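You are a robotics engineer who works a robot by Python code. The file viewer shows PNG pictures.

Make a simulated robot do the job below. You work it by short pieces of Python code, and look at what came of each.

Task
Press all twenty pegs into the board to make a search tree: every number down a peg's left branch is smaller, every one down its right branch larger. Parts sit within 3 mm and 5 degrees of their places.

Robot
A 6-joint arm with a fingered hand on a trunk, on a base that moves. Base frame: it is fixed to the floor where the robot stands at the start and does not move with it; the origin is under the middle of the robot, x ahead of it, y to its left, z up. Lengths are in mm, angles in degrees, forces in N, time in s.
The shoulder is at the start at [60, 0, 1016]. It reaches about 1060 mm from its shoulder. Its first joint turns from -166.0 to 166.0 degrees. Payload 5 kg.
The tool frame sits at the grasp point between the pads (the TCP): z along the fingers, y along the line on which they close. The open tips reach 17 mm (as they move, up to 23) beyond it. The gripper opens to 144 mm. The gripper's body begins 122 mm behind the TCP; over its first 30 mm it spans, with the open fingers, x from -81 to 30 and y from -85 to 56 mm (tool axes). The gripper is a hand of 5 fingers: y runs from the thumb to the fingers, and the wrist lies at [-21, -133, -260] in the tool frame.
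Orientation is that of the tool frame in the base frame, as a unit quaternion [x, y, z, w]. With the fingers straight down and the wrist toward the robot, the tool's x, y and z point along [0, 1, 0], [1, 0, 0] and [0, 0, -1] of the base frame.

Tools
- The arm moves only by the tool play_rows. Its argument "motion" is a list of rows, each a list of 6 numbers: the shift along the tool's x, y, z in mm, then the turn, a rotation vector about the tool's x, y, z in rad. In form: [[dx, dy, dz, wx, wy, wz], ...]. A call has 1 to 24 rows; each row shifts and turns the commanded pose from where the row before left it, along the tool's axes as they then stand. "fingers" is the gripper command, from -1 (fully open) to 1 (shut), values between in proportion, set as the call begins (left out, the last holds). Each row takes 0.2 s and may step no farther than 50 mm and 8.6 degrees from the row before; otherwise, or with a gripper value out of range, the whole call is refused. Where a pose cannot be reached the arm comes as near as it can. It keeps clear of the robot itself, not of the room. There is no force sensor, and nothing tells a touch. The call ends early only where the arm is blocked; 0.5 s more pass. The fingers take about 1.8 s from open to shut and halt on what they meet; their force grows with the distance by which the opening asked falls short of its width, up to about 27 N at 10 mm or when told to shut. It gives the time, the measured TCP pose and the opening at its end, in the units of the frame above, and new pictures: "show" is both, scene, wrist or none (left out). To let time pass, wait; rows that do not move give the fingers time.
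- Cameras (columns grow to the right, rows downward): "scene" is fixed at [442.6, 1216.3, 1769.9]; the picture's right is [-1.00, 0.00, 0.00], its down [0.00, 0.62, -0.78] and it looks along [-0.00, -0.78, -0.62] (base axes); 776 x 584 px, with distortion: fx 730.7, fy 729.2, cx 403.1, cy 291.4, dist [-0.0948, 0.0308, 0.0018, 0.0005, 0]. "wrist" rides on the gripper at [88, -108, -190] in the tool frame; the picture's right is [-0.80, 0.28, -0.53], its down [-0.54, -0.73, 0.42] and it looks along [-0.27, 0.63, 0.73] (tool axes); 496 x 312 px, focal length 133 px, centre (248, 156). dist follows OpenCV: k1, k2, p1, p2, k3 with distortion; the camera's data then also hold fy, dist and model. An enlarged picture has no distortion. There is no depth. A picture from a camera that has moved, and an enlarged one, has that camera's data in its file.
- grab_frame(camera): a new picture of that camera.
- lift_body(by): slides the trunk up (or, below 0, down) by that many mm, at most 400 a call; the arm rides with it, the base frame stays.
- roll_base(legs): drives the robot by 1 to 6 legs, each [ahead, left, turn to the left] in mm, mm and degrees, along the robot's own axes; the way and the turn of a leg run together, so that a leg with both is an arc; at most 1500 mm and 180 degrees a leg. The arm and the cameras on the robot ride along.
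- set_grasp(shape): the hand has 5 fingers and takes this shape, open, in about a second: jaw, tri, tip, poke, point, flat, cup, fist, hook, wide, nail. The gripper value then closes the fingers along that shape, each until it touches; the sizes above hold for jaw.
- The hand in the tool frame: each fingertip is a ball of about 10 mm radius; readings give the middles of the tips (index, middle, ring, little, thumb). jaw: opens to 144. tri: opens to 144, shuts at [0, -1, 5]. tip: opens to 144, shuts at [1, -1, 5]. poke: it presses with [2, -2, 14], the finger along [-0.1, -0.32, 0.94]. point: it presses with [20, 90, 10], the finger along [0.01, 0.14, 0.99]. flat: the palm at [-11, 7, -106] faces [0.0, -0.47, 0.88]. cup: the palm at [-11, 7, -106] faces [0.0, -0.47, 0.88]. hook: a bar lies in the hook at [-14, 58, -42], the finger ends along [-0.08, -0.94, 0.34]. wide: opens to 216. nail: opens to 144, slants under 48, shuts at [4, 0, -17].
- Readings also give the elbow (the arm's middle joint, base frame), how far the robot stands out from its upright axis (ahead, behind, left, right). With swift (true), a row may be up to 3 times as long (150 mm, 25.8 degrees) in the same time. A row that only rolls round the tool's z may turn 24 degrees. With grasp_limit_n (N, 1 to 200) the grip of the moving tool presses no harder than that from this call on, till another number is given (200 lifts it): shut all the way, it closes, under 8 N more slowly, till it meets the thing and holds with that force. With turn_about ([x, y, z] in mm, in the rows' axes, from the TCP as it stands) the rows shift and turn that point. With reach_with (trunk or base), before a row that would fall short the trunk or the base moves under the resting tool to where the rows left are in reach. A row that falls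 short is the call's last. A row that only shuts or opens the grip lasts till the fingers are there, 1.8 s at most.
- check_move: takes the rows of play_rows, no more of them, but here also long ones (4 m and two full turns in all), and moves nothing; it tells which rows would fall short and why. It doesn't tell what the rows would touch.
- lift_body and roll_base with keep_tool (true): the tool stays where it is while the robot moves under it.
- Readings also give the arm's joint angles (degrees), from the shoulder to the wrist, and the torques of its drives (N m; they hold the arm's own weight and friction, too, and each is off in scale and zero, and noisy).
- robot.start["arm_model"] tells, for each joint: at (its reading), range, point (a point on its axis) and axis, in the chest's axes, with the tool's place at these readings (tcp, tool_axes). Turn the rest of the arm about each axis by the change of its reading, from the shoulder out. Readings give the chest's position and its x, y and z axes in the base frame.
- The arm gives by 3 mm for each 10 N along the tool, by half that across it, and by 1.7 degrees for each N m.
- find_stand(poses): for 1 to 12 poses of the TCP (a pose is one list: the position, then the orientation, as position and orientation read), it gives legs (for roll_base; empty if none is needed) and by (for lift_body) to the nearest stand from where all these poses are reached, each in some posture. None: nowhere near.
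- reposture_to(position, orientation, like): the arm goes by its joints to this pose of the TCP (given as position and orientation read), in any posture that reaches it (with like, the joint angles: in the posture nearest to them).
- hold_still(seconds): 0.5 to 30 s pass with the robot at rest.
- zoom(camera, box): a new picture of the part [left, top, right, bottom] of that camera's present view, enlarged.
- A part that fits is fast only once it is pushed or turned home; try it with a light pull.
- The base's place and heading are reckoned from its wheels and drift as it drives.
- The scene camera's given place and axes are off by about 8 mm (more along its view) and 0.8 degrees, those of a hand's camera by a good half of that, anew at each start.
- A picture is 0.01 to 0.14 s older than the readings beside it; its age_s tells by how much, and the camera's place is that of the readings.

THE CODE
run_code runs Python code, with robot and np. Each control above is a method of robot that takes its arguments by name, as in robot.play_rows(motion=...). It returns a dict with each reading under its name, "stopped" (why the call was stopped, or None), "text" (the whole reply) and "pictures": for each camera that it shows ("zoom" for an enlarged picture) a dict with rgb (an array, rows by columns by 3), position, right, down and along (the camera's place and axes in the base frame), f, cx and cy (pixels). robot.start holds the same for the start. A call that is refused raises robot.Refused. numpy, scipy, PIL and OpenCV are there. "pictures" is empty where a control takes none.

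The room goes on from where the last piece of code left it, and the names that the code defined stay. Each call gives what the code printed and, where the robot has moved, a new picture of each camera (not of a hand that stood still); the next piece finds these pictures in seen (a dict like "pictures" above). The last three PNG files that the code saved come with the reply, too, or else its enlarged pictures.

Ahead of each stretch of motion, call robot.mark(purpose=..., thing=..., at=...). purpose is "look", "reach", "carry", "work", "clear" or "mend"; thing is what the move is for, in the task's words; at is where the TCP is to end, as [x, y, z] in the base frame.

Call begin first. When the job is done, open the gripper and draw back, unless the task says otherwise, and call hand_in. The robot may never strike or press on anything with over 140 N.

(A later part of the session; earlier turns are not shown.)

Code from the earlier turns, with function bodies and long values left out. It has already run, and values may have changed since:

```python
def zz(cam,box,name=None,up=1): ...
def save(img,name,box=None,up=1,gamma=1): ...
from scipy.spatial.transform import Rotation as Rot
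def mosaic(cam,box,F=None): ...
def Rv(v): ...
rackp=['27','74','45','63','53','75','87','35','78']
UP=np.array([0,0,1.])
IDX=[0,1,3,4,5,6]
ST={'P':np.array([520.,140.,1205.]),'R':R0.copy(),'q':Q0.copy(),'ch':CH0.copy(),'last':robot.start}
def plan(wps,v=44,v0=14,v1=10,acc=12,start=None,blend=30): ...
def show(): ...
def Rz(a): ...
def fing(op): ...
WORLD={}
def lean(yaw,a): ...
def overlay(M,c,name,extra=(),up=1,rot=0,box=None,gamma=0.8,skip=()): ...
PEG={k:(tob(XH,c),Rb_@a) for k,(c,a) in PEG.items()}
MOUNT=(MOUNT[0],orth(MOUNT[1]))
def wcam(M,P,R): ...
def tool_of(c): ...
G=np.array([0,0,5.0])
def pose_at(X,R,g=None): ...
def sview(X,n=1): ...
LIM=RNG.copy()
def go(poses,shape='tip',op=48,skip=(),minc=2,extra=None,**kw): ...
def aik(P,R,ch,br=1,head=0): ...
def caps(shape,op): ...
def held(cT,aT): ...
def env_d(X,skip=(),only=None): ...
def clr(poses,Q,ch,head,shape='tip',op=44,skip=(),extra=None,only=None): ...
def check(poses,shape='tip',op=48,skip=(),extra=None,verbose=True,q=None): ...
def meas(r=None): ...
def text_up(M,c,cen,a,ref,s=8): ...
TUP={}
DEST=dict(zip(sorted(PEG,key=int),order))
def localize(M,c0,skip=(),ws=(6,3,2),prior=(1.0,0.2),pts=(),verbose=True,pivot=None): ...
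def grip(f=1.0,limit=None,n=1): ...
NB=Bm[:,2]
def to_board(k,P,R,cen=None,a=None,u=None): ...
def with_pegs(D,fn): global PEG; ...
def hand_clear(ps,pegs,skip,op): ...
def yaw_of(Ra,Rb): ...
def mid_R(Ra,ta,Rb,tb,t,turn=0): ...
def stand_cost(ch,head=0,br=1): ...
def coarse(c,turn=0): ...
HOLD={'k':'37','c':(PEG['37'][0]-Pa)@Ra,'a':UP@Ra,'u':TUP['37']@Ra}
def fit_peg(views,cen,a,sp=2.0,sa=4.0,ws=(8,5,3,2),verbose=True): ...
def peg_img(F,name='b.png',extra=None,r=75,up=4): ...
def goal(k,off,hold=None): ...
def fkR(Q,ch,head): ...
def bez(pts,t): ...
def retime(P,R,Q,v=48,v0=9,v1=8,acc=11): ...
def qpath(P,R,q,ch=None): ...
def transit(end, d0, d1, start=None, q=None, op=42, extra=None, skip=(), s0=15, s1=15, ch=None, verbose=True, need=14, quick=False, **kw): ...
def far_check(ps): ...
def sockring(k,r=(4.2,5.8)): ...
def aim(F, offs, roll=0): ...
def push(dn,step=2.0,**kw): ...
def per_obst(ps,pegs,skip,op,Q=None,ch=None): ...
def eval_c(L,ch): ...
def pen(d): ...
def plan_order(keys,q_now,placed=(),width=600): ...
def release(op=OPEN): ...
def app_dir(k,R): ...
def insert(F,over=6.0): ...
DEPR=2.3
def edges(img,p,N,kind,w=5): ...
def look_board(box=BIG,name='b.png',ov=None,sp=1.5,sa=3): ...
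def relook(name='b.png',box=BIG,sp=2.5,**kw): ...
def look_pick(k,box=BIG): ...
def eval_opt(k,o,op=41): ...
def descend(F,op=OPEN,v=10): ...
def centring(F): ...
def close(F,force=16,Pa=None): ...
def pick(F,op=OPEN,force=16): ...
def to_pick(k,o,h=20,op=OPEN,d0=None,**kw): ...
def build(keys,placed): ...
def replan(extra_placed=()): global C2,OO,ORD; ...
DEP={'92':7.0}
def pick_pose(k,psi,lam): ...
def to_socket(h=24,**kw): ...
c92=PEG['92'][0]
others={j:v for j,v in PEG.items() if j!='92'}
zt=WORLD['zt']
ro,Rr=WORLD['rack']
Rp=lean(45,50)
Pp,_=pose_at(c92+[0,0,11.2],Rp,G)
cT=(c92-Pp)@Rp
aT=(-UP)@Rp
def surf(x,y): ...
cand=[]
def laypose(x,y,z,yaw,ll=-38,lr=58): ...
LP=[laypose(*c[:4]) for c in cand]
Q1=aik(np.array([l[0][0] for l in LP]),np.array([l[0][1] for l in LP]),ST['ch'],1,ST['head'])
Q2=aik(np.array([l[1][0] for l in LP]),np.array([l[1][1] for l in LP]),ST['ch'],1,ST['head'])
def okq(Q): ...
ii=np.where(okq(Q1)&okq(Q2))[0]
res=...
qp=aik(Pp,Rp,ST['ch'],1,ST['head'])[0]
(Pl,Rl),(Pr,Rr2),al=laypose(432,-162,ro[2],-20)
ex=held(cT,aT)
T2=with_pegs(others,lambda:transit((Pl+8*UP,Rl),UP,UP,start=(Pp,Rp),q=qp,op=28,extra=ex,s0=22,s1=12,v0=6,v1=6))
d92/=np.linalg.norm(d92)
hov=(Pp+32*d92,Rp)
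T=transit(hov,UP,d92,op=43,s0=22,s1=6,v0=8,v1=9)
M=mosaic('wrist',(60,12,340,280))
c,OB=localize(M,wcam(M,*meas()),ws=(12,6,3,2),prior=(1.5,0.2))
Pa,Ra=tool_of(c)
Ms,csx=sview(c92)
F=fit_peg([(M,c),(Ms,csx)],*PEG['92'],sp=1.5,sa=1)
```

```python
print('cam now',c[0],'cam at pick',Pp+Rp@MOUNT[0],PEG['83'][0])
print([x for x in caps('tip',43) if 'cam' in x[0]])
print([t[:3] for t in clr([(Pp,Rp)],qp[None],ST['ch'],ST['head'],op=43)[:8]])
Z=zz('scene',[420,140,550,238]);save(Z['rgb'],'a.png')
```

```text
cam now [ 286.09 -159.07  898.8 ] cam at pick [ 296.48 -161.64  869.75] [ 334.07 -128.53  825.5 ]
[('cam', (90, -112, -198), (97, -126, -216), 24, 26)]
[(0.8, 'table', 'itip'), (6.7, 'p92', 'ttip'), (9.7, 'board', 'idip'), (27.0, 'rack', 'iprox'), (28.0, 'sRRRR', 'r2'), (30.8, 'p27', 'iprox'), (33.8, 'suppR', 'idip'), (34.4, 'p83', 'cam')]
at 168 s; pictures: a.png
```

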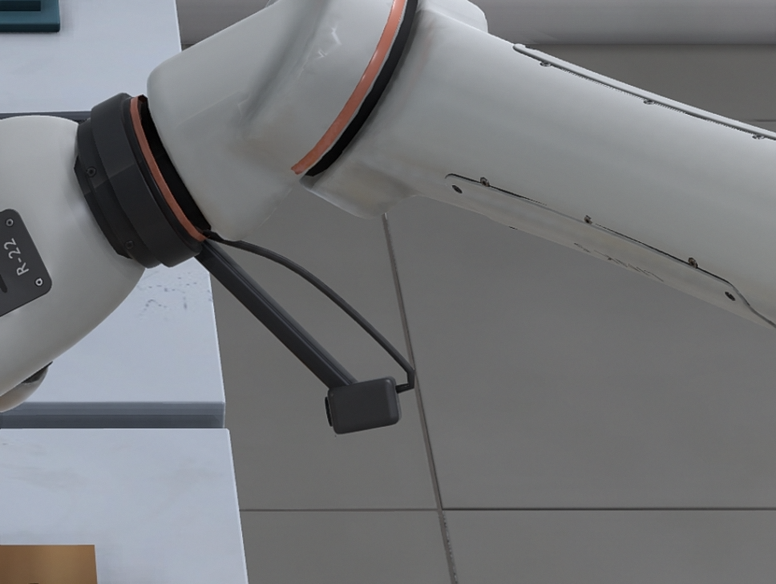

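```python
tg=Pp-(Pa-ST['P'])+[0,0,-0.2];L=np.linalg.norm(ST['P']-tg);e0=meas()[0]-ST['P']
ps=plan([(tg+d92*L*0.55,Rp)+(5,),(tg,Rp)],v=10,v0=7,v1=2.5,acc=3.5)
robot.mark(purpose='mend',thing='peg 92',at=tg.tolist());go(ps,op=43,minc=-2.5);print('drift',meas()[0]-ST['P']-e0,ST['last']['fingertips'][::4])
M=mosaic('wrist',(60,12,340,280));c,OB=localize(M,wcam(M,*meas()),ws=(12,6,3,2),prior=(1.5,0.2),skip=('p92',));Pa,Ra=tool_of(c);print('act-plan',Pa-Pp,(Pa-Pp)@Rp)
F=fit_peg([(M,c)],*PEG['92'],sp=1.,sa=1);peg_img(F,'b.png',r=120,up=3)
```

```text
5 rows dq 1.0 qmin [  51.   24.   75.   41.   59. -158.] qmax [  52.   25.   76.   43.   62. -156.] [(0.9, 'table', 'itip', 4), (6.3, 'p92', 'ttip', 4), (9.2, 'board', 'idip', 2), (26.8, 'rack', 'iprox', 4), (28.0, 'sRRRR', 'r2', 4)]
drift [-0.3   0.21  2.11] [[0.2, 31.7, 5.2], [0.3, -33.5, 5.0]]
loc [-1.05  0.22 -0.23 -0.02  0.12  0.12] sd [0.08 0.05 0.14 0.04 0.03 0.02] med 0.32 n 237 ['sRLL', 'sRLRR', 'p27', 'p32', 'p83', 'p57', 'p72']
act-plan [-0.59  0.27  1.13] [-0.47 -0.22 -1.19]
peg dx [ 0.99 -0.27 -0.43  0.32  0.11] sd [0.57 0.18 0.16 0.26 0.21] tip sd 0.55 med 0.19 n [88, 24]
at 169 s; pictures: scene, wrist, b.png
```

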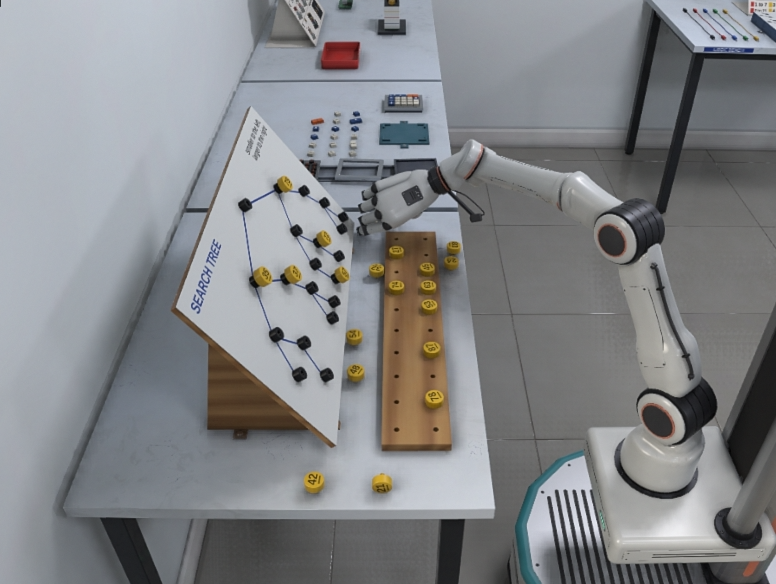

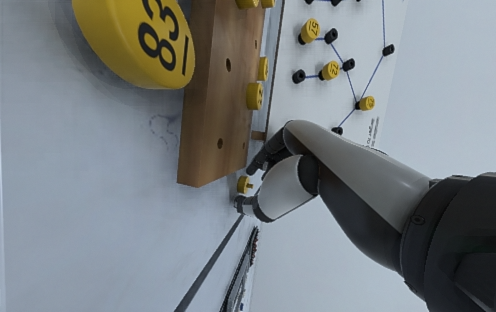

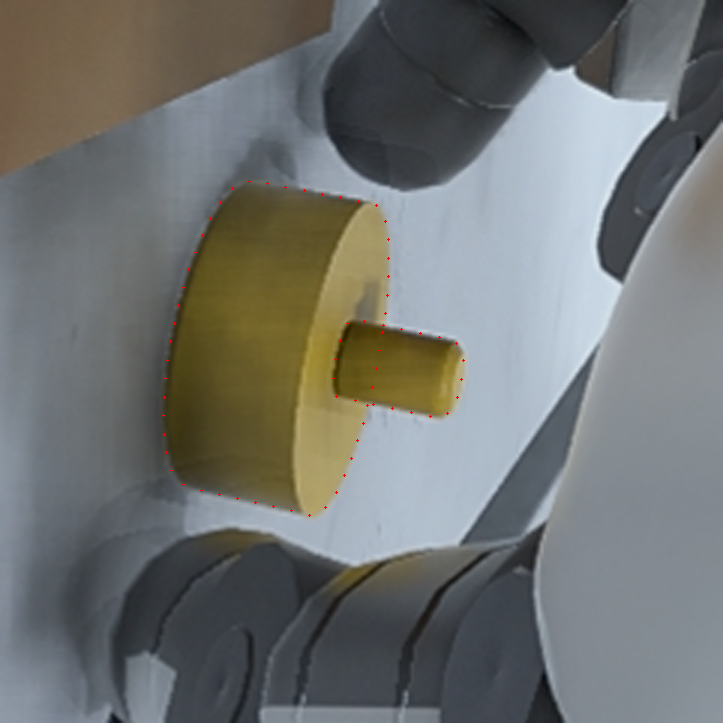

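```python
show();print(ST['last']['text'][:1500])
Ms,csx=sview(c92);save(Ms['rgb'],'a.png',gamma=0.8)
for x in caps('tip',43): print(x)
```

```text
t 169.3 cmd [ 521.22 -228.34  814.04] meas-cmd [ 0.93 -1.02  1.26] rot [ 0.11 -0.24  0.05] open 43.6 q [51.7, 25.6, 0.0, 75.3, 43.2, 60.0, -158.2] ch [-144.1, 261.8, 735.5]
 tips [[0.2, 31.7, 5.2], [-13.0, -7.1, -67.4], [-35.4, -10.2, -79.1], [-50.8, -11.1, -88.4], [0.3, -33.5, 5.0]]
time_s: 169.3
position: [515.6, -242.2, 816.1]
orientation: [0.347, 0.837, -0.16, 0.392]
opening: 43.6
shape: tip
fingertips: [[0.2, 31.7, 5.2], [-13.0, -7.1, -67.4], [-35.4, -10.2, -79.1], [-50.8, -11.1, -88.4], [0.3, -33.5, 5.0]]
joint angles: [51.7, 25.6, 0.0, 75.3, 43.2, 60.0, -158.2]
joint torques: [-0.76, -29.86, 0.6, -17.65, 2.57, 0.5, 0.29]
elbow: [31.7, 116.1, 1036.6]
joints allow a turn about the tool's z of: [60.0, -40.0]
trunk travel left (down, up): [-146.0, 444.0]
robot x, y, heading: [-150.2, 261.4, -0.1]
stands out: [698.0, 319.0, 319.0, 549.0]
chest position: [-144.1, 261.8, 735.5]
chest axes: [[1.0, 0.0022, -0.0008], [-0.0022, 1.0, 0.0009], [0.0008, -0.0009, 1.0]]
('itip', (0.5, 33.1, 6), (3, 44.125, -13), 9.4, 10)
('idip', (4, 44.125, -13), (10, 51.375, -48), 11.5, 12.5)
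('iprox', (10, 51.375, -48), (19, 44, -112), 12, 14)
('ttip', (0.3, -33.1625, 4.2), (3, -47.125, -24), 10.5, 11)
('tmid', (3, -47.125, -24), (6, -56.1875, -70), 13.5, 14)
('tprox', (6, -56.1875, -72), (5, -38, -125), 17, 22)
('m1', (-13, -4, -62), (-12, 4, -44), 9.5, 11)
('m2', (-12, 4, -44), (-10, 45, -42), 11.5, 12)
('m3', (-10, 47, -42), (-8, 48, -115), 12, 13)
('r2', (-36, 5, -56), (-35, 40, -56), 11, 12)
('r3', (-35, 40, -56), (-34, 42, -115), 12, 13)
('l2', (-55, 4, -66), (-58, 32, -66), 11, 12)
('l3', (-58, 32, -66), (-64, 34, -112), 12, 16)
('palm', (12, 38, -122), (-1.1999999999999993, -55, -175), 22, 30)
('palm', (-22, 38, -122), (-21.6, -55, -175), 22, 30)
('palm', (-58, 38, -122), (-43.2, -55, -175), 22, 30)
('flange', (-21, -80, -189), (-21, -95, -208), 46, 46)
('wrist', (-21, -95, -208), (-21, -133, -260), 50, 62)
('cam', (90, -112, -198), (97, -126, -216), 24, 26)
('brk', (20, -100, -200), (90, -115, -205), 14, 14)
at 169 s; pictures: a.png
```

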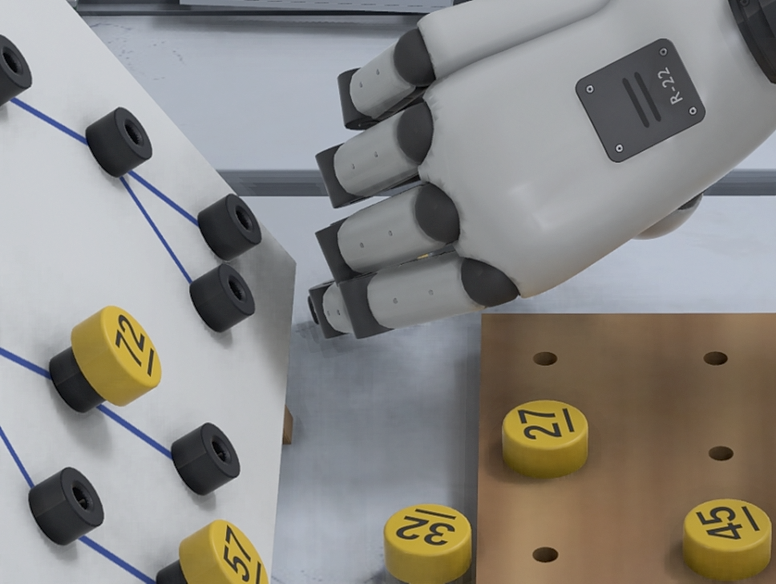

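```python
grip(1.0,16,5);show();tips=np.array(ST['last']['fingertips']);print('pinch width',tips[0,1]-tips[4,1])
cen,a=PEG.pop('92');HOLD.clear();HOLD.update(k='92',c=(cen-Pa)@Ra,a=a@Ra,was=(cen,a))
M=mosaic('wrist',(205,157,289,210));F=fit_peg([(M,wcam(M,np.zeros(3),np.eye(3)))],HOLD['c'],HOLD['a'],sp=0.9,sa=3);print(HOLD['c'],HOLD['a'],F['c'],F['a']);HOLD['c'],HOLD['a']=F['c'],F['a'];peg_img(F,'b.png',r=110,up=3)
```

```text
t 171.4 cmd [ 521.22 -228.34  814.04] meas-cmd [ 0.83 -1.42  0.96] rot [ 0.11 -0.24  0.05] open 28.6 q [51.7, 25.6, 0.0, 75.3, 43.3, 60.0, -158.3] ch [-144.1, 261.8, 735.4]
 tips [[1.6, 24.0, 5.5], [-12.7, -4.8, -81.0], [-34.9, -9.9, -91.3], [-51.3, -8.5, -97.8], [0.2, -23.0, 4.0]]
pinch width 47.0
peg dx [-0.06  1.45 -0.1   0.46 -1.7 ] sd [0.26 0.36 0.59 0.27 0.33] tip sd 0.66 med 0.26 n [67, 24]
[ 9.06  0.17 13.39] [ 0.77 -0.    0.64] [ 9.03  1.44 13.25] [ 0.77 -0.03  0.64]
at 171 s; pictures: scene, wrist, b.png
```

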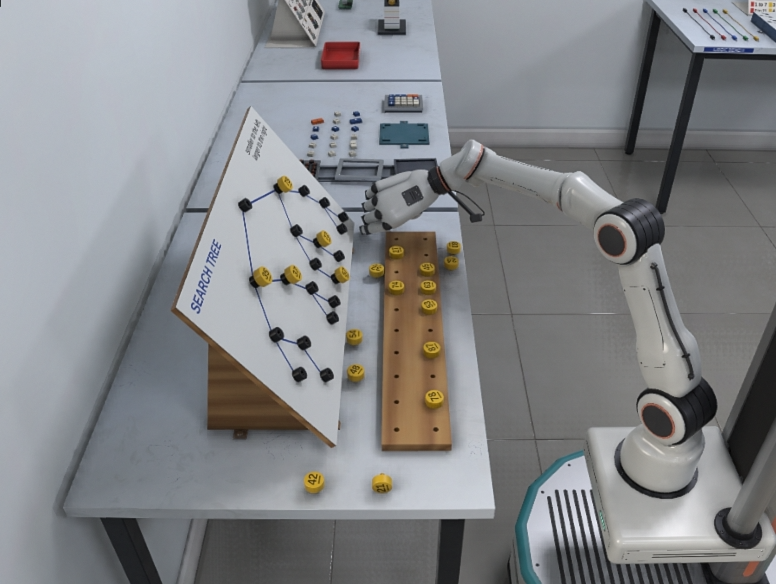

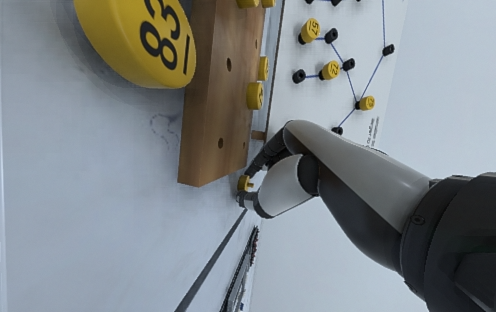

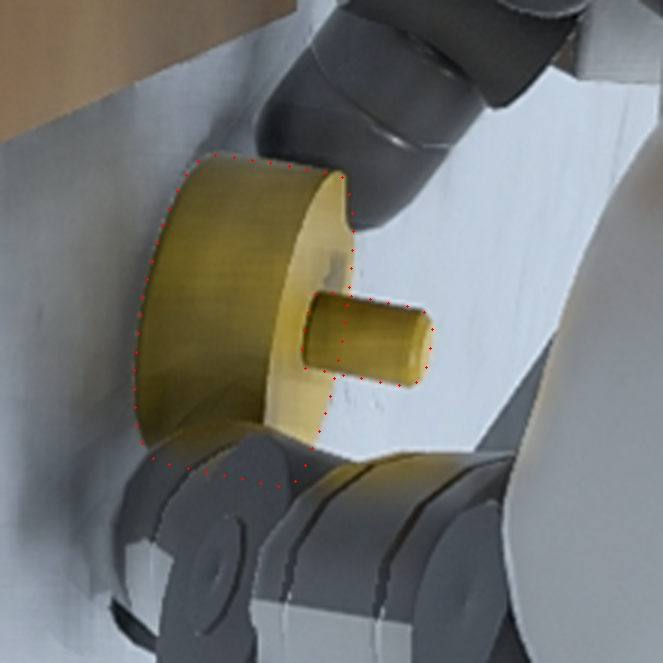

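```python
cT,aT=HOLD['c'],HOLD['a'];(Pl,Rl),(Pr,Rr2),al=laypose(432,-162,ro[2],-20,ll=-38.5);print(al)
print([t[:3] for t in clr([(Pl,Rl)],aik(Pl,Rl,ST['ch'],1,ST['head']),ST['ch'],ST['head'],op=42)[:6]])
ex=held(cT,aT);hov=(Pl+7*UP,Rl)
T=transit(hov,d92,UP,op=28,extra=ex,s0=22,s1=12,v0=5,v1=5,acc=9);assert T['slack']>-1.5 and far_check(T['ps'])
robot.mark(purpose='mend',thing='peg 92',at=hov[0].tolist());go(T['ps'],op=28,extra=ex,minc=-1);show()
M=mosaic('wrist',(60,12,340,280));c,OB=localize(M,wcam(M,*meas()),ws=(12,6,3,2),prior=(1.5,0.2));Pa,Ra=tool_of(c);print('act-cmd',Pa-ST['P'])
Ms,csx=sview(Pa+Ra@cT);F=fit_peg([(M,c),(Ms,csx)],Pa+Ra@cT,Ra@aT,sp=1.5,sa=4);peg_img(F,'b.png',r=110,up=3);print(F['c'],F['a'],'gap',(F['c']-7*F['a'])[2]-16-ro[2])
```

```text
[ 0.31  0.95 -0.02]
[(7.0, 'rack', 'itip'), (25.0, 'table', 'itip'), (40.3, 'p83', 'tmid'), (52.0, 'p27', 'itip'), (75.6, 'p24', 'ttip'), (84.5, 'board', 'idip')]
transit 19 rows slack 1.0 mode 1 25 [0, 0, 0] margin 14 q6min 59 end q [ 61.  36.  54.  21.  99. -61.] clr [-2. 20. 26. 26. 27. 27. 29. 30. 29. 23. 10.]
19 rows dq 9.1 qmin [  51.   24.   49.   18.   60. -157.] qmax [ 61.  36.  76.  43. 100. -61.] [(2.3, 'table', 'held', 0), (6.2, 'rack', 'held', 18), (13.4, 'board', 'idip', 0), (29.2, 'sRRRR', 'm3', 0), (33.3, 'p27', 'iprox', 0)]
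t 175.7 cmd [ 427.59 -169.25  845.29] meas-cmd [ 0.48 -1.17 -0.09] rot [-0.09  0.01  0.21] open 27.0 q [60.8, 36.2, 0.0, 53.7, 20.4, 99.2, -61.6] ch [-144.1, 261.5, 735.4]
 tips [[1.6, 24.0, 5.5], [-12.2, -2.5, -82.7], [-36.2, -5.8, -92.9], [-52.0, -6.9, -100.1], [1.3, -23.3, 4.2]]
loc [-0.75  1.3   0.04  0.1  -0.06 -0.07] sd [0.05 0.04 0.09 0.01 0.02 0.01] med 0.24 n 829 ['sLRR', 'sLRRL', 'sLRRR', 'sRL', 'sRLL', 'sRLRR', 'sRR', 'sRRR', 'sRRRL', 'sRRRR', 'p27', 'p32', 'p74', 'p54', 'p48', 'p83', 'p24', 'p45', 'p63', 'p53', 'p57', 'p75', 'p72']
act-cmd [-0.27  0.12 -0.05]
peg dx [-0.04  0.25  1.14 -0.05  2.11] sd [0.05 0.04 0.06 0.25 0.29] tip sd 0.09 med 0.15 n [63, 13, 88, 0]
[ 434.05 -155.03  841.64] [ 0.34  0.94 -0.02] gap 8.294824212909589
at 176 s; pictures: scene, wrist, b.png
```

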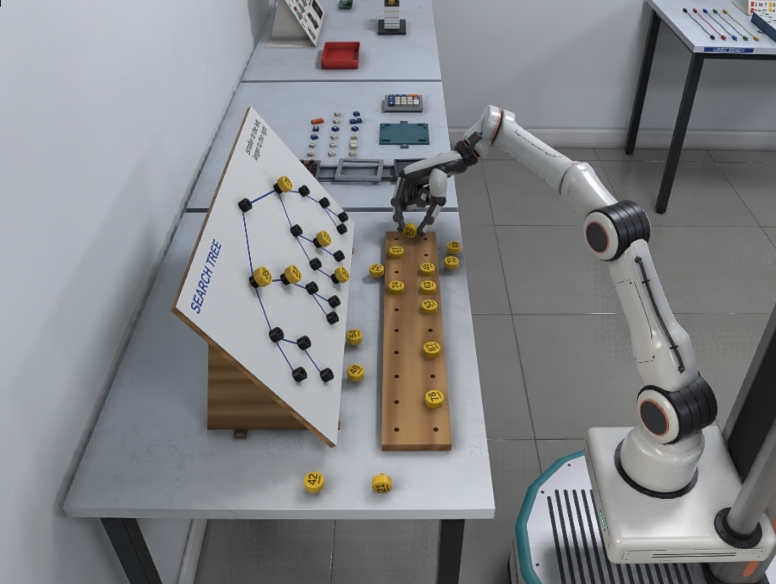

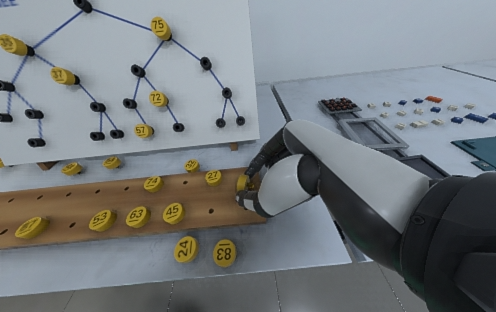

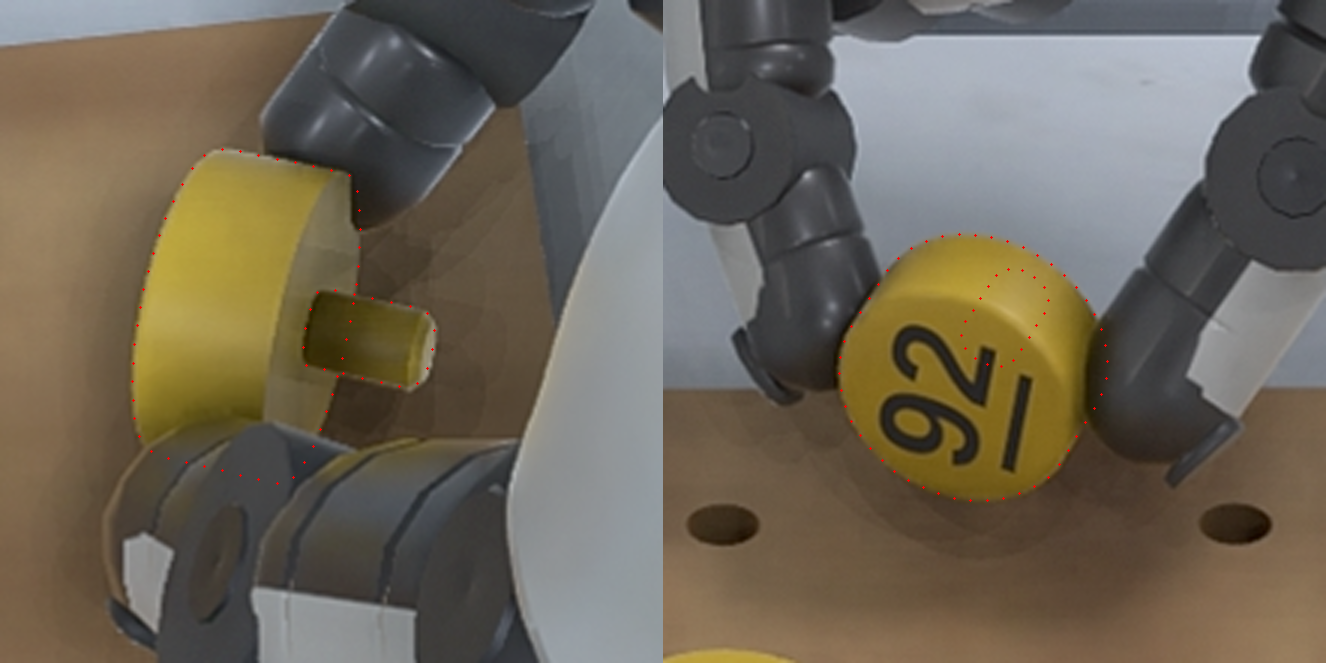

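```python
u=text_up(Ms,csx,F['c'],F['a'],UP);print(u);TUP['92']=u;gap=(F['c']-7*F['a'])[2]-16-ro[2]
RIM=('21','57','92')
def pick_pose(k,psi,lam):
    cen,a=PEG[k]
    if k in RIM:
        R=Rv(np.radians(psi)*a)@lean(np.degrees(np.arctan2(a[1],a[0]))-90,lam);return pose_at(cen-6.0*a,R,G)
    R=Rot.align_vectors([a],[UP])[0].as_matrix()@lean(psi,lam);dep=DEPR if k in rackp else DEP.get(k,6.0)
    return pose_at(cen-dep*a,R,G)
def app_dir(k,R):
    if k in RIM: d=UP+0.25*PEG[k][1]
    elif k in('48','54','72'): d=UP+np.array([-0.35,0,0])
    else: d=PEG[k][1]
    return d/np.linalg.norm(d)
ah=F['a']*[1,1,0];ah/=np.linalg.norm(ah);PEG['92']=(F['c']-gap*UP,ah)
for psi in(-8,0,8):
  for lam in(50,55,60,65,70): print(psi,lam,eval_opt('92',(psi,lam)))
tmp92=PEG.pop('92')
```

```text
[ 0.93 -0.34  0.16]
-8 50 ((23.2, 'p53', 'cam'), (11.3, 'board', 'itip'), array([ 26.,   5., 102., -81.,  41.,  17.]), array([ 56.,  72., -50.,  64., 107., -97.]))
-8 55 ((4.6, 'p53', 'cam'), (11.3, 'board', 'itip'), array([ 24.,   6., 104., -91.,  45.,  22.]), array([  56.,   59.,   34.,   64.,  103., -108.]))
-8 60 ((-14.7, 'p53', 'cam'), (11.2, 'board', 'itip'), array([  22.,    7.,  105., -100.,   49.,   26.]), array([  56.,   52.,   46.,   66.,   99., -113.]))
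-8 65 ((-28.5, 'p53', 'cam'), (11.1, 'board', 'itip'), array([  20.,    8.,  106., -108.,   54.,   28.]), array([  56.,   46.,   55.,   69.,   94., -117.]))
-8 70 ((-27.3, 'rack', 'cam'), (11.0, 'board', 'itip'), array([  19.,   10.,  108., -115.,   59.,   29.]), array([  56.,   41.,   63.,   72.,   89., -121.]))
0 50 ((29.9, 'p27', 'idip'), (11.3, 'board', 'itip'), array([ 25.,   8.,  96., -71.,  48.,  -1.]), array([  56.,   71.,  -50.,   57.,  114., -105.]))
0 55 ((20.6, 'p53', 'cam'), (11.3, 'board', 'itip'), array([ 23.,   8.,  98., -80.,  49.,   4.]), array([  56.,   70.,  -50.,   58.,  109., -104.]))
0 60 ((1.4, 'p53', 'cam'), (11.2, 'board', 'itip'), array([ 22.,   9., 100., -89.,  52.,   9.]), array([  56.,   60.,   30.,   59.,  104., -112.]))
0 65 ((-17.9, 'p53', 'cam'), (11.1, 'board', 'itip'), array([ 20.,  10., 102., -97.,  55.,  12.]), array([  56.,   51.,   44.,   62.,   99., -119.]))
0 70 ((-25.7, 'rack', 'cam'), (11.0, 'board', 'itip'), array([  19.,   11.,  103., -105.,   58.,   15.]), array([  56.,   45.,   54.,   65.,   94., -124.]))
8 50 ((28.1, 'p27', 'idip'), (11.3, 'board', 'itip'), array([ 25.,  12.,  88., -65.,  56., -16.]), array([  56.,   70.,  -50.,   49.,  121., -112.]))
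8 55 ((25.2, 'p27', 'iprox'), (11.3, 'board', 'itip'), array([ 23.,  12.,  91., -72.,  56., -12.]), array([  56.,   69.,  -50.,   51.,  116., -112.]))
8 60 ((16.8, 'p53', 'cam'), (11.2, 'board', 'itip'), array([ 22.,  12.,  93., -80.,  56.,  -7.]), array([  56.,   68.,  -50.,   53.,  110., -111.]))
8 65 ((-2.4, 'p53', 'cam'), (11.1, 'board', 'itip'), array([ 20.,  12.,  96., -88.,  57.,  -3.]), array([  56.,   59.,   28.,   55.,  105., -119.]))
8 70 ((-21.5, 'p53', 'cam'), (11.0, 'board', 'itip'), array([ 19.,  12.,  99., -96.,  59.,   0.]), array([  56.,   50.,   44.,   59.,   99., -126.]))
at 176 s; pictures: none, as the robot has not moved
```

```python
mid0=F['c']-7*F['a'];F92=F;Pa92,Ra92=Pa,Ra;out=[]
for dy in(0,-4,-7,-10,-13,-16):
 for rl in(0,4):
  for dx in(0,6):
    Rw=Rz(dy)@Rv(np.radians(rl)*ah);a_=Rz(dy)@ah;mid=np.array([mid0[0]+dx,mid0[1],ro[2]+16]);PEG['92']=(mid+7*a_,a_);TUP['92']=Rw@u
    for psi in(-8,-4,0,4):
      for lam in(54,56,58,60):
        e=eval_opt('92',(psi,lam));out.append((min(e[0][0],e[3][2]-24),dy,rl,dx,psi,lam,e))
PEG.pop('92');TUP['92']=u
out.sort(key=lambda o:-o[0])
for o in out[:12]: print(o)
print()
for o in [o for o in out if o[2]==0][:6]: print(o)
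```

```text
(np.float64(22.0), -13, 4, 0, -4, 60, ((23.1, 'p74', 'cam'), (11.2, 'board', 'itip'), array([ 19.,  16.,  92., -95.,  68.,  12.]), array([  56.,   52.,   46.,   66.,   99., -113.])))
(22.0, -16, 4, 0, -8, 58, ((22.0, 'p74', 'cam'), (11.2, 'board', 'itip'), array([ 19.,  16.,  92., -97.,  70.,  18.]), array([  57.,   52.,   49.,   69.,   98., -111.])))
(np.float64(22.0), -16, 4, 0, -4, 60, ((22.1, 'p74', 'cam'), (11.2, 'board', 'itip'), array([ 18.,  18.,  89., -95.,  73.,  11.]), array([  56.,   52.,   46.,   66.,   99., -113.])))
(21.4, -13, 4, 0, -8, 58, ((21.4, 'p45', 'tprox'), (11.2, 'board', 'itip'), array([ 19.,  14.,  95., -97.,  66.,  19.]), array([  57.,   52.,   49.,   69.,   98., -111.])))
(np.float64(21.0), -13, 4, 0, -8, 56, ((23.3, 'p45', 'tprox'), (11.2, 'board', 'itip'), array([ 20.,  14.,  94., -94.,  65.,  19.]), array([  57.,   54.,   45.,   68.,  100., -110.])))
(np.float64(21.0), -13, 4, 6, -8, 56, ((21.2, 'p27', 'tmid'), (11.2, 'board', 'itip'), array([ 20.,  15.,  93., -94.,  65.,  18.]), array([  57.,   54.,   45.,   68.,  100., -110.])))
(np.float64(21.0), -16, 4, 0, -8, 56, ((23.6, 'p27', 'tmid'), (11.2, 'board', 'itip'), array([ 19.,  16.,  92., -95.,  69.,  18.]), array([  57.,   54.,   45.,   68.,  100., -110.])))
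(20.4, -10, 4, 6, -8, 56, ((20.4, 'p53', 'cam'), (11.2, 'board', 'itip'), array([ 20.,  13.,  96., -94.,  61.,  19.]), array([  57.,   54.,   45.,   68.,  100., -110.])))
(20.1, -10, 4, 6, -4, 60, ((20.1, 'p53', 'cam'), (11.2, 'board', 'itip'), array([ 19.,  15.,  93., -94.,  65.,  13.]), array([  56.,   52.,   46.,   66.,   99., -113.])))
(20.1, -13, 4, 6, -8, 58, ((20.1, 'p27', 'tmid'), (11.2, 'board', 'itip'), array([ 19.,  15.,  93., -97.,  66.,  19.]), array([  57.,   52.,   49.,   69.,   98., -111.])))
(20.0, -13, 4, 6, -4, 60, ((20.0, 'p27', 'tmid'), (11.2, 'board', 'itip'), array([ 19.,  17.,  91., -95.,  69.,  12.]), array([  56.,   52.,   46.,   66.,   99., -113.])))
(18.3, -16, 4, 6, -8, 56, ((18.3, 'p27', 'tmid'), (11.2, 'board', 'itip'), array([ 19.,  17.,  90., -94.,  69.,  17.]), array([  57.,   54.,   45.,   68.,  100., -110.])))

(18.0, -10, 0, 6, -8, 58, ((18.0, 'p53', 'cam'), (11.2, 'board', 'itip'), array([ 20.,  13.,  96., -96.,  62.,  20.]), array([  56.,   55.,   42.,   65.,  101., -111.])))
(np.float64(18.0), -13, 0, 0, -8, 58, ((21.4, 'p45', 'tprox'), (11.2, 'board', 'itip'), array([ 19.,  14.,  95., -97.,  66.,  19.]), array([  56.,   55.,   42.,   65.,  101., -111.])))
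(np.float64(18.0), -13, 0, 6, -8, 58, ((20.1, 'p27', 'tmid'), (11.2, 'board', 'itip'), array([ 19.,  15.,  93., -97.,  66.,  19.]), array([  56.,   55.,   42.,   65.,  101., -111.])))
(np.float64(18.0), -16, 0, 0, -8, 58, ((22.0, 'p74', 'cam'), (11.2, 'board', 'itip'), array([ 19.,  16.,  92., -97.,  70.,  18.]), array([  56.,   55.,   42.,   65.,  101., -111.])))
(17.2, -16, 0, 6, -8, 58, ((17.2, 'p27', 'tmid'), (11.2, 'board', 'itip'), array([ 18.,  17.,  91., -97.,  71.,  17.]), array([  56.,   55.,   42.,   65.,  101., -111.])))
(np.float64(15.0), -10, 0, 6, -4, 60, ((20.1, 'p53', 'cam'), (11.2, 'board', 'itip'), array([ 19.,  15.,  93., -94.,  65.,  13.]), array([  56.,   55.,   39.,   63.,  101., -113.])))
at 176 s; pictures: none, as the robot has not moved
```

```python
lev=Rot.align_vectors([ah],[F92['a']])[0].as_matrix()
def laystep(t,z):
    Rw=Rz(-12*t)@Rv(np.radians(2*t)*ah)@Rv(Rot.from_matrix(lev).as_rotvec()*t);mid=mid0+np.array([2*t,0,-z]);return (mid-Rw@(mid0-P0_),Rw@R0_),Rw
P0_,R0_=ST['P'].copy(),ST['R'].copy()
ps=[laystep(t,z)[0] for t,z in((0.15,0.8),(0.45,2.2),(0.78,3.8),(0.96,5.6),(1,7.2),(1,gap+0.2))];Rw=laystep(1,0)[1]
robot.mark(purpose='mend',thing='peg 92',at=ps[-1][0].tolist());go(ps,op=28,minc=0);show()
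M=mosaic('wrist',(60,12,340,280));c,OB=localize(M,wcam(M,*meas()),ws=(12,6,3,2),prior=(1.5,0.2));Pa,Ra=tool_of(c);print('act-cmd',Pa-ST['P'])
a_=Rw@F92['a'];c_=np.array([mid0[0]+2,mid0[1],ro[2]+16])+7*a_
Ms,csx=sview(c_);F=fit_peg([(M,c),(Ms,csx)],c_,a_,sp=1.5,sa=4);peg_img(F,'b.png',r=110,up=3);print(F['c'],F['a'],'gap',(F['c']-7*F['a'])[2]-16-ro[2])
```

```text
6 rows dq 4.7 qmin [ 60.  27.  57.  22.  84. -60.] qmax [ 61.  34.  68.  26.  96. -50.] [(4.7, 'rack', 'itip', 5), (22.7, 'table', 'itip', 5), (40.8, 'p83', 'tmid', 5), (50.1, 'p27', 'ttip', 5), (74.2, 'p24', 'tmid', 5)]
t 177.1 cmd [ 428.16 -168.35  836.68] meas-cmd [-0.19 -1.37 -0.78] rot [ 0.32 -0.12 -0.07] open 27.0 q [60.7, 27.7, 0.0, 68.0, 25.9, 84.0, -49.8] ch [-144.2, 261.6, 735.4]
 tips [[1.6, 24.0, 5.5], [-12.2, -2.5, -82.7], [-36.2, -5.8, -92.9], [-52.0, -6.9, -100.1], [1.3, -23.3, 4.2]]
loc [-0.42  1.08  1.11  0.02 -0.06 -0.15] sd [0.05 0.04 0.1  0.02 0.02 0.01] med 0.29 n 682 ['sLRRR', 'sRL', 'sRLL', 'sRLRR', 'sRR', 'sRRR', 'sRRRL', 'sRRRR', 'p27', 'p32', 'p74', 'p54', 'p83', 'p24', 'p45', 'p63', 'p53', 'p57', 'p75', 'p72']
act-cmd [-0.61 -0.29  0.32]
peg dx [-0.29 -0.5   0.17 -0.26 -0.37] sd [0.06 0.05 0.07 0.23 0.27] tip sd 0.09 med 0.21 n [64, 22, 79, 1]
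[ 437.11 -156.2   833.67] [0.54 0.84 0.  ] gap 0.16528344728794764
at 177 s; pictures: scene, wrist, b.png
```

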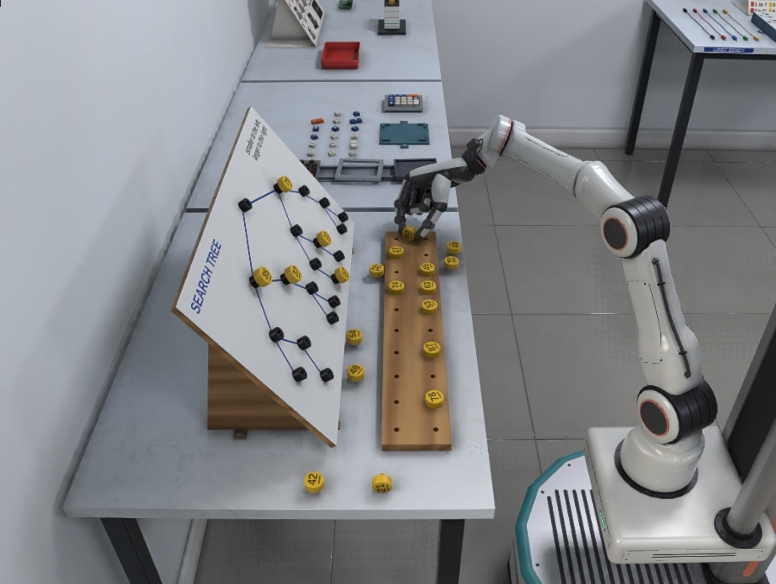

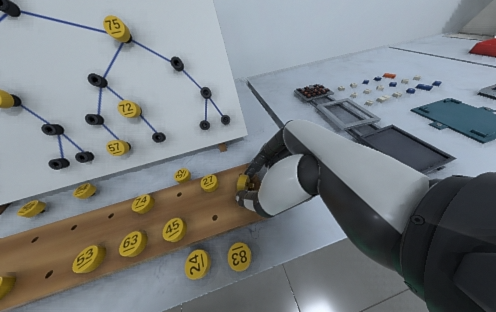

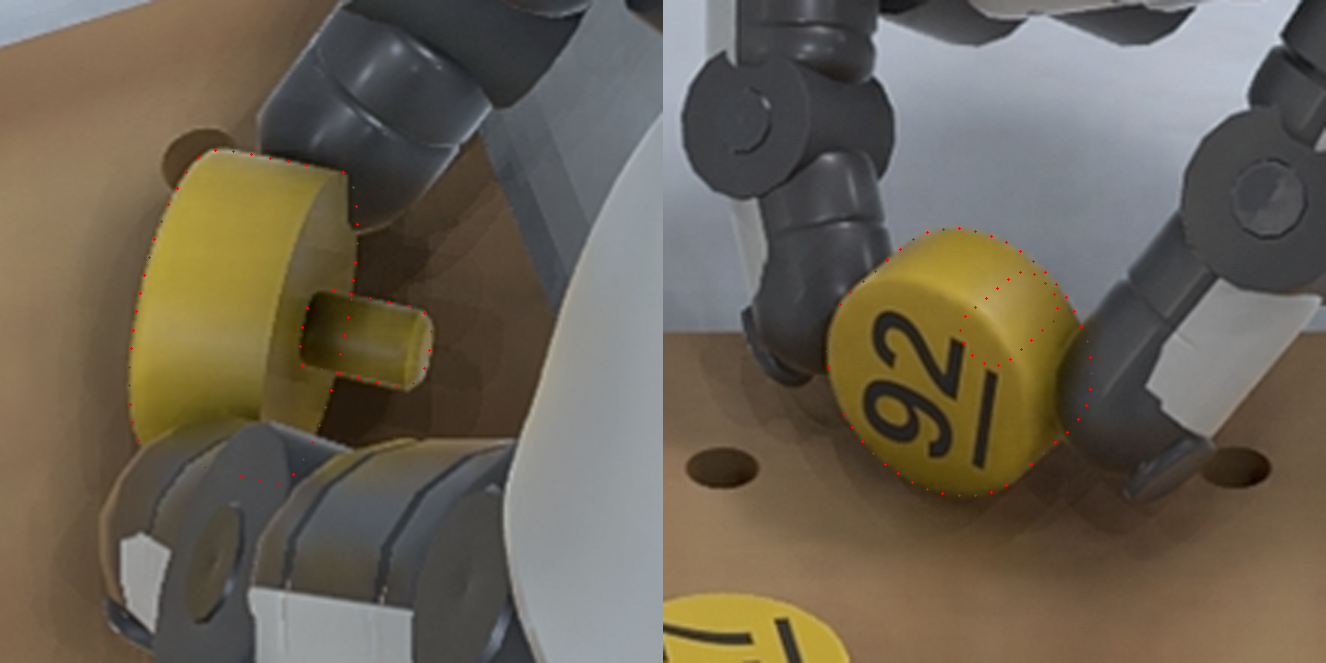

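```python
robot.mark(purpose='mend',thing='peg 92',at=ST['P'].tolist());grip(fing(42));show()
M=mosaic('wrist',(60,12,340,280));c,OB=localize(M,wcam(M,*meas()),ws=(12,6,3,2),prior=(1.5,0.2));Pa,Ra=tool_of(c);print('act-cmd',Pa-ST['P'])
Ms,csx=sview(F['c']);F=fit_peg([(M,c),(Ms,csx)],F['c'],F['a'],sp=2,sa=4);peg_img(F,'b.png',r=110,up=3);print(F['c'],F['a'],'gap',(F['c']-7*F['a'])[2]-16-ro[2])
u=text_up(Ms,csx,F['c'],F['a'],UP);print(u)
```

```text
t 178.6 cmd [ 428.16 -168.35  836.68] meas-cmd [-0.19 -1.37 -0.68] rot [ 0.27 -0.03 -0.04] open 42.6 q [60.6, 27.7, 0.0, 67.9, 25.8, 84.1, -49.9] ch [-144.2, 261.6, 735.4]
 tips [[-0.1, 31.6, 6.4], [-12.2, -6.4, -69.2], [-34.9, -8.8, -83.7], [-51.2, -10.9, -88.2], [-0.3, -33.2, 3.3]]
loc [-0.38  1.23  1.02 -0.04 -0.1  -0.09] sd [0.05 0.04 0.09 0.02 0.02 0.01] med 0.27 n 716 ['sLRRR', 'sRL', 'sRLL', 'sRLRR', 'sRR', 'sRRR', 'sRRRL', 'sRRRR', 'p27', 'p32', 'p74', 'p54', 'p83', 'p24', 'p45', 'p63', 'p53', 'p57', 'p75', 'p72']
act-cmd [-0.56 -0.14  0.34]
peg dx [-0.56  0.18 -0.92  2.76  0.25] sd [0.04 0.04 0.06 0.22 0.23] tip sd 0.09 med 0.24 n [85, 21, 82, 5]
[ 436.52 -156.01  832.46] [ 0.53  0.84 -0.04] gap -0.7074550684740188
[ 0.84 -0.52  0.15]
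at 179 s; pictures: scene, wrist, b.png
```

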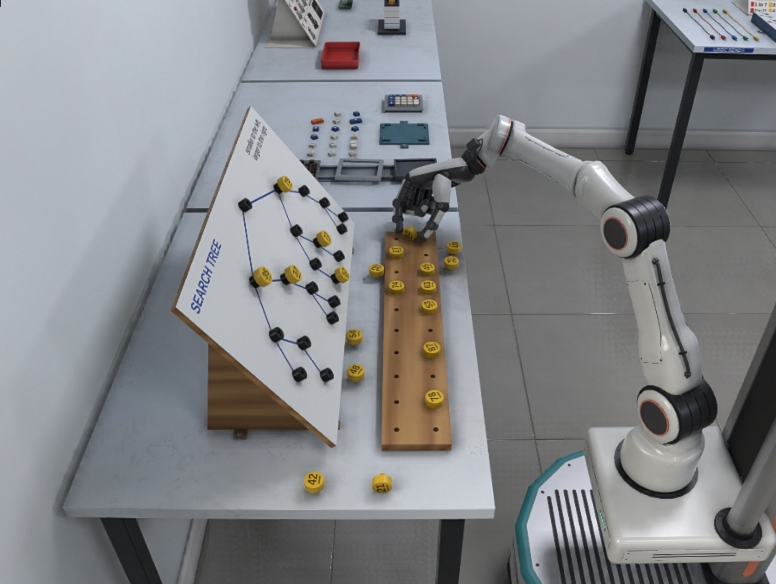

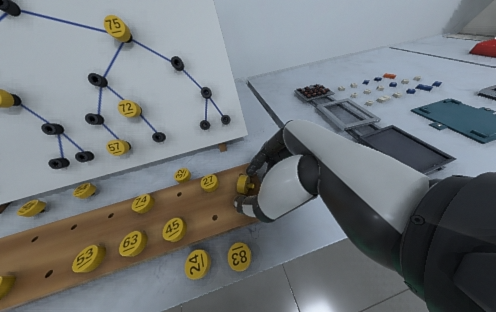

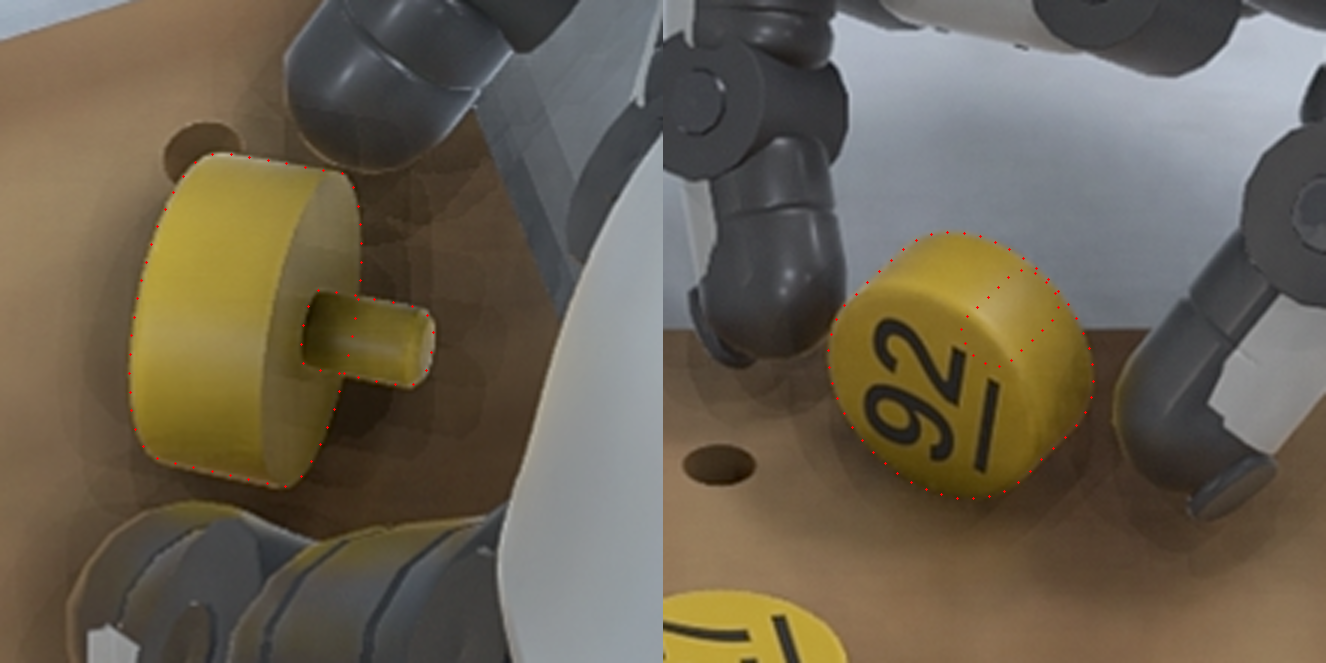

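```python
PEG['92']=(F['c'].copy(),F['a'].copy());TUP['92']=u;HOLD.clear()
for o in((-4,58),(-4,60),(-6,58),(-6,60),(-4,62)): print(o,eval_opt('92',o))
o=(-4,60);P1,R1=pick_pose('92',*o);d=app_dir('92',R1)
g0=ST['P']+ST['R']@G;g1=P1+R1@G+20*d;t=np.linspace(0,1,40);e=np.clip((t-0.06)/0.94,0,1);sm=0.5*(3*e*e-2*e**3)+0.5*e
rv=Rot.from_matrix(ST['R'].T@R1).as_rotvec();Rs=ST['R']@Rot.from_rotvec(rv*sm[:,None]).as_matrix()
gs=bez([g0,g0+[0,0,60],(g0+g1)/2+[0,0,20],g1+20*d,g1],t);Ps=gs-Rs@G;Qs=qpath(Ps,Rs,ST['q']);ps,L=retime(Ps,Rs,Qs,v0=8,v1=8)
print(np.array([p[0] for p in ps])[::2]);b=check(ps,op=42);print(far_check(ps))
```

```text
(-4, 58) ((25.3, 'p45', 'tprox'), (11.3, 'board', 'itip'), array([ 20.,  15.,  92., -92.,  66.,  12.]), array([  56.,   64.,   24.,   62.,  105., -106.]))
(-4, 60) ((23.1, 'p74', 'cam'), (11.2, 'board', 'itip'), array([ 19.,  16.,  93., -95.,  67.,  13.]), array([  56.,   59.,   33.,   62.,  104., -110.]))
(-6, 58) ((22.9, 'p53', 'cam'), (11.3, 'board', 'itip'), array([ 19.,  14.,  94., -94.,  65.,  16.]), array([  56.,   61.,   31.,   63.,  104., -108.]))
(-6, 60) ((21.1, 'p45', 'tprox'), (11.2, 'board', 'itip'), array([ 19.,  15.,  94., -97.,  66.,  16.]), array([  56.,   57.,   37.,   64.,  102., -111.]))
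(-4, 62) ((-1.5, 'rack', 'cam'), (11.2, 'board', 'itip'), array([ 19.,  16.,  93., -97.,  68.,  13.]), array([  56.,   56.,   38.,   63.,  102., -113.]))
[[ 428.18 -168.32  844.12]
 [ 428.9  -167.21  864.03]
 [ 430.57 -164.62  873.46]
 [ 432.58 -161.51  875.28]
 [ 434.64 -158.34  873.92]
 [ 436.58 -155.38  870.87]
 [ 438.1  -153.08  866.03]
 [ 438.47 -152.56  859.47]
 [ 438.09 -153.18  854.6 ]]
17 rows dq 11.5 qmin [ 19.  12.  65. -94.  61. -49.] qmax [60. 27. 90. 25. 85. 10.] [(7.1, 'p92', 'itip', 0), (11.8, 'rack', 'itip', 0), (29.8, 'table', 'itip', 0), (34.0, 'p27', 'tmid', 16), (35.1, 'p53', 'cam', 16)]
True
at 179 s; pictures: scene, wrist
```

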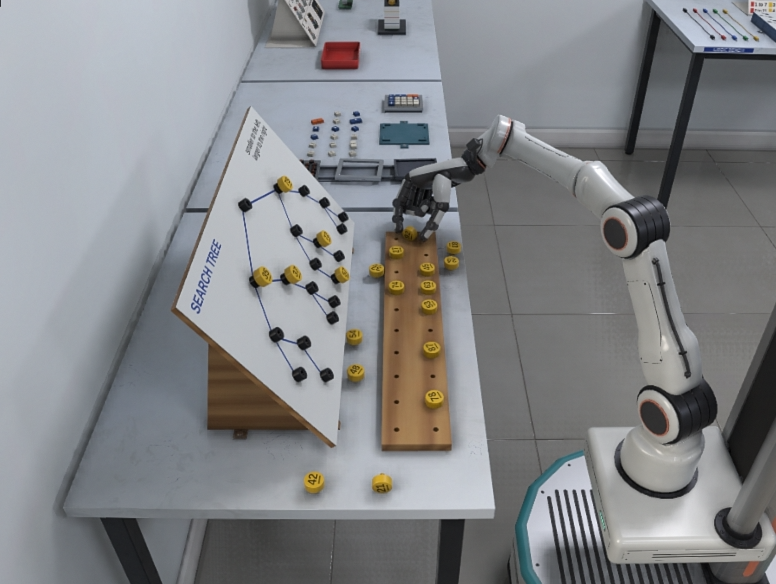

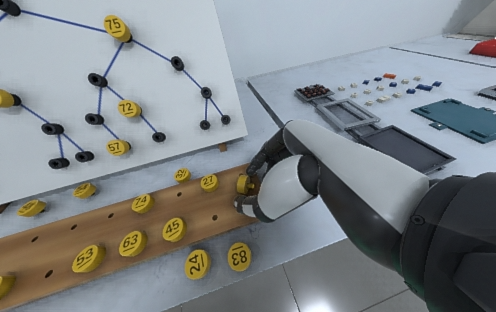

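```python
others={j:v for j,v in PEG.items() if j!='92'}
def eval_opt(k,o,op=41):
    pk=pick_pose(k,*o);pb=to_board(k,*pk);others={j:v for j,v in PEG.items() if j!=k}
    qa=aik(*pk,ST['ch'],1,ST['head']);qb=aik(*pb,ST['ch'],1,ST['head'])
    A=per_obst([pk],others,(),op,qa,ST['ch']);B_=per_obst([(pb[0]-NB,pb[1])],others,('s'+DEST[k],),op,qb,ST['ch'])
    a=sorted((round(float(v[0]),1),j) for j,v in A.items());b=sorted((round(float(v[0]),1),j) for j,v in B_.items())
    return a[0]+a[1],b[0]+b[1],qa[0,IDX].round(),qb[0,IDX].round()
for o in((-4,58),(-4,59),(-4,60),(-6,57),(-6,58),(-6,59),(-6,60),(-7,57),(-7,58)): 
    pk=pick_pose('92',*o);print(o,eval_opt('92',o),'cam z over rack',round((pk[0]+pk[1]@MOUNT[0])[2]-ro[2],1))
```

```text
(-4, 58) ((11.3, 'rack', 25.3, 'p45'), (11.3, 'board', 18.1, 'sRRR'), array([ 20.,  15.,  92., -92.,  66.,  12.]), array([  56.,   64.,   24.,   62.,  105., -106.])) cam z over rack 36.5
(-4, 59) ((10.8, 'rack', 24.3, 'p45'), (11.2, 'board', 18.1, 'sRRR'), array([ 19.,  15.,  92., -94.,  66.,  13.]), array([  56.,   61.,   29.,   62.,  104., -108.])) cam z over rack 32.7
(-4, 60) ((6.9, 'rack', 23.1, 'p74'), (11.2, 'board', 18.1, 'sRRR'), array([ 19.,  16.,  93., -95.,  67.,  13.]), array([  56.,   59.,   33.,   62.,  104., -110.])) cam z over rack 28.9
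(-6, 57) ((10.1, 'rack', 24.1, 'p45'), (11.3, 'board', 18.7, 'sRRR'), array([ 20.,  14.,  94., -93.,  64.,  16.]), array([  56.,   63.,   27.,   63.,  105., -106.])) cam z over rack 36.3
(-6, 58) ((9.6, 'rack', 22.9, 'p53'), (11.3, 'board', 18.7, 'sRRR'), array([ 19.,  14.,  94., -94.,  65.,  16.]), array([  56.,   61.,   31.,   63.,  104., -108.])) cam z over rack 32.5
(-6, 59) ((6.5, 'rack', 21.9, 'p53'), (11.2, 'board', 18.7, 'sRRR'), array([ 19.,  15.,  94., -96.,  66.,  16.]), array([  56.,   59.,   35.,   63.,  103., -109.])) cam z over rack 28.7
(-6, 60) ((2.4, 'rack', 20.3, 'table'), (11.2, 'board', 18.7, 'sRRR'), array([ 19.,  15.,  94., -97.,  66.,  16.]), array([  56.,   57.,   37.,   64.,  102., -111.])) cam z over rack 24.9
(-7, 57) ((9.3, 'rack', 22.7, 'p53'), (11.3, 'board', 18.4, 'table'), array([ 20.,  14.,  95., -94.,  64.,  18.]), array([  56.,   61.,   31.,   64.,  104., -107.])) cam z over rack 34.2
(-7, 58) ((8.4, 'rack', 21.6, 'p53'), (11.3, 'board', 19.0, 'sRRR'), array([ 19.,  14.,  95., -96.,  65.,  18.]), array([  56.,   59.,   34.,   64.,  103., -108.])) cam z over rack 30.5
at 179 s; pictures: none, as the robot has not moved
```

```python
o=(-4.5,59);P1,R1=pick_pose('92',*o);d=app_dir('92',R1)
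g0=ST['P']+ST['R']@G;g1=P1+R1@G+20*d;t=np.linspace(0,1,40);e=np.clip((t-0.06)/0.94,0,1);sm=0.5*(3*e*e-2*e**3)+0.5*e
rv=Rot.from_matrix(ST['R'].T@R1).as_rotvec();Rs=ST['R']@Rot.from_rotvec(rv*sm[:,None]).as_matrix()
gs=bez([g0,g0+[0,0,60],(g0+g1)/2+[0,0,20],g1+20*d,g1],t);Ps=gs-Rs@G;Qs=qpath(Ps,Rs,ST['q']);ps,L=retime(Ps,Rs,Qs,v0=8,v1=8)
robot.mark(purpose='mend',thing='peg 92',at=ps[-1][0].tolist());go(ps,op=42,minc=3);show();HOLD.update(next='92',o=o,d=d)
F=look_pick('92');print(F['c'],F['a'])
```

```text
16 rows dq 12.4 qmin [ 19.  12.  65. -93.  60. -49.] qmax [60. 27. 91. 25. 85. 10.] [(7.2, 'p92', 'itip', 0), (12.3, 'rack', 'itip', 0), (30.3, 'table', 'itip', 0), (34.3, 'p27', 'tmid', 15), (36.4, 'p53', 'cam', 15)]
t 182.2 cmd [ 438.04 -153.2   854.67] meas-cmd [ 0.64  1.17 -1.77] rot [ 0.27 -0.06  0.13] open 42.8 q [19.1, 14.6, 0.0, 90.8, -92.4, 67.0, 10.3] ch [-143.9, 262.2, 735.4]
 tips [[-0.1, 31.6, 6.4], [-12.8, -5.9, -66.4], [-34.5, -9.8, -79.2], [-51.1, -12.1, -88.8], [-0.3, -33.2, 3.3]]
loc [-0.33 -0.66  0.86  0.08  0.02  0.08] sd [0.03 0.05 0.04 0.02 0.02 0.02] med 0.29 n 286 ['sRLRR', 'sRRR', 'sRRRL', 'sRRRR', 'p27', 'p32', 'p74', 'p83', 'p45', 'p92']
peg dx [ 0.07  0.13  0.19 -0.37 -0.53] sd [0.09 0.52 0.08 0.73 1.35] tip sd 0.57 med 0.18 n [76, 3, 0, 0]
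act-cmd [ 0.3   0.52 -0.91] [ 0.36 -0.04  0.22]
[ 436.65 -155.91  832.68] [ 0.54  0.84 -0.04]
at 182 s; pictures: scene, wrist, a.png
```

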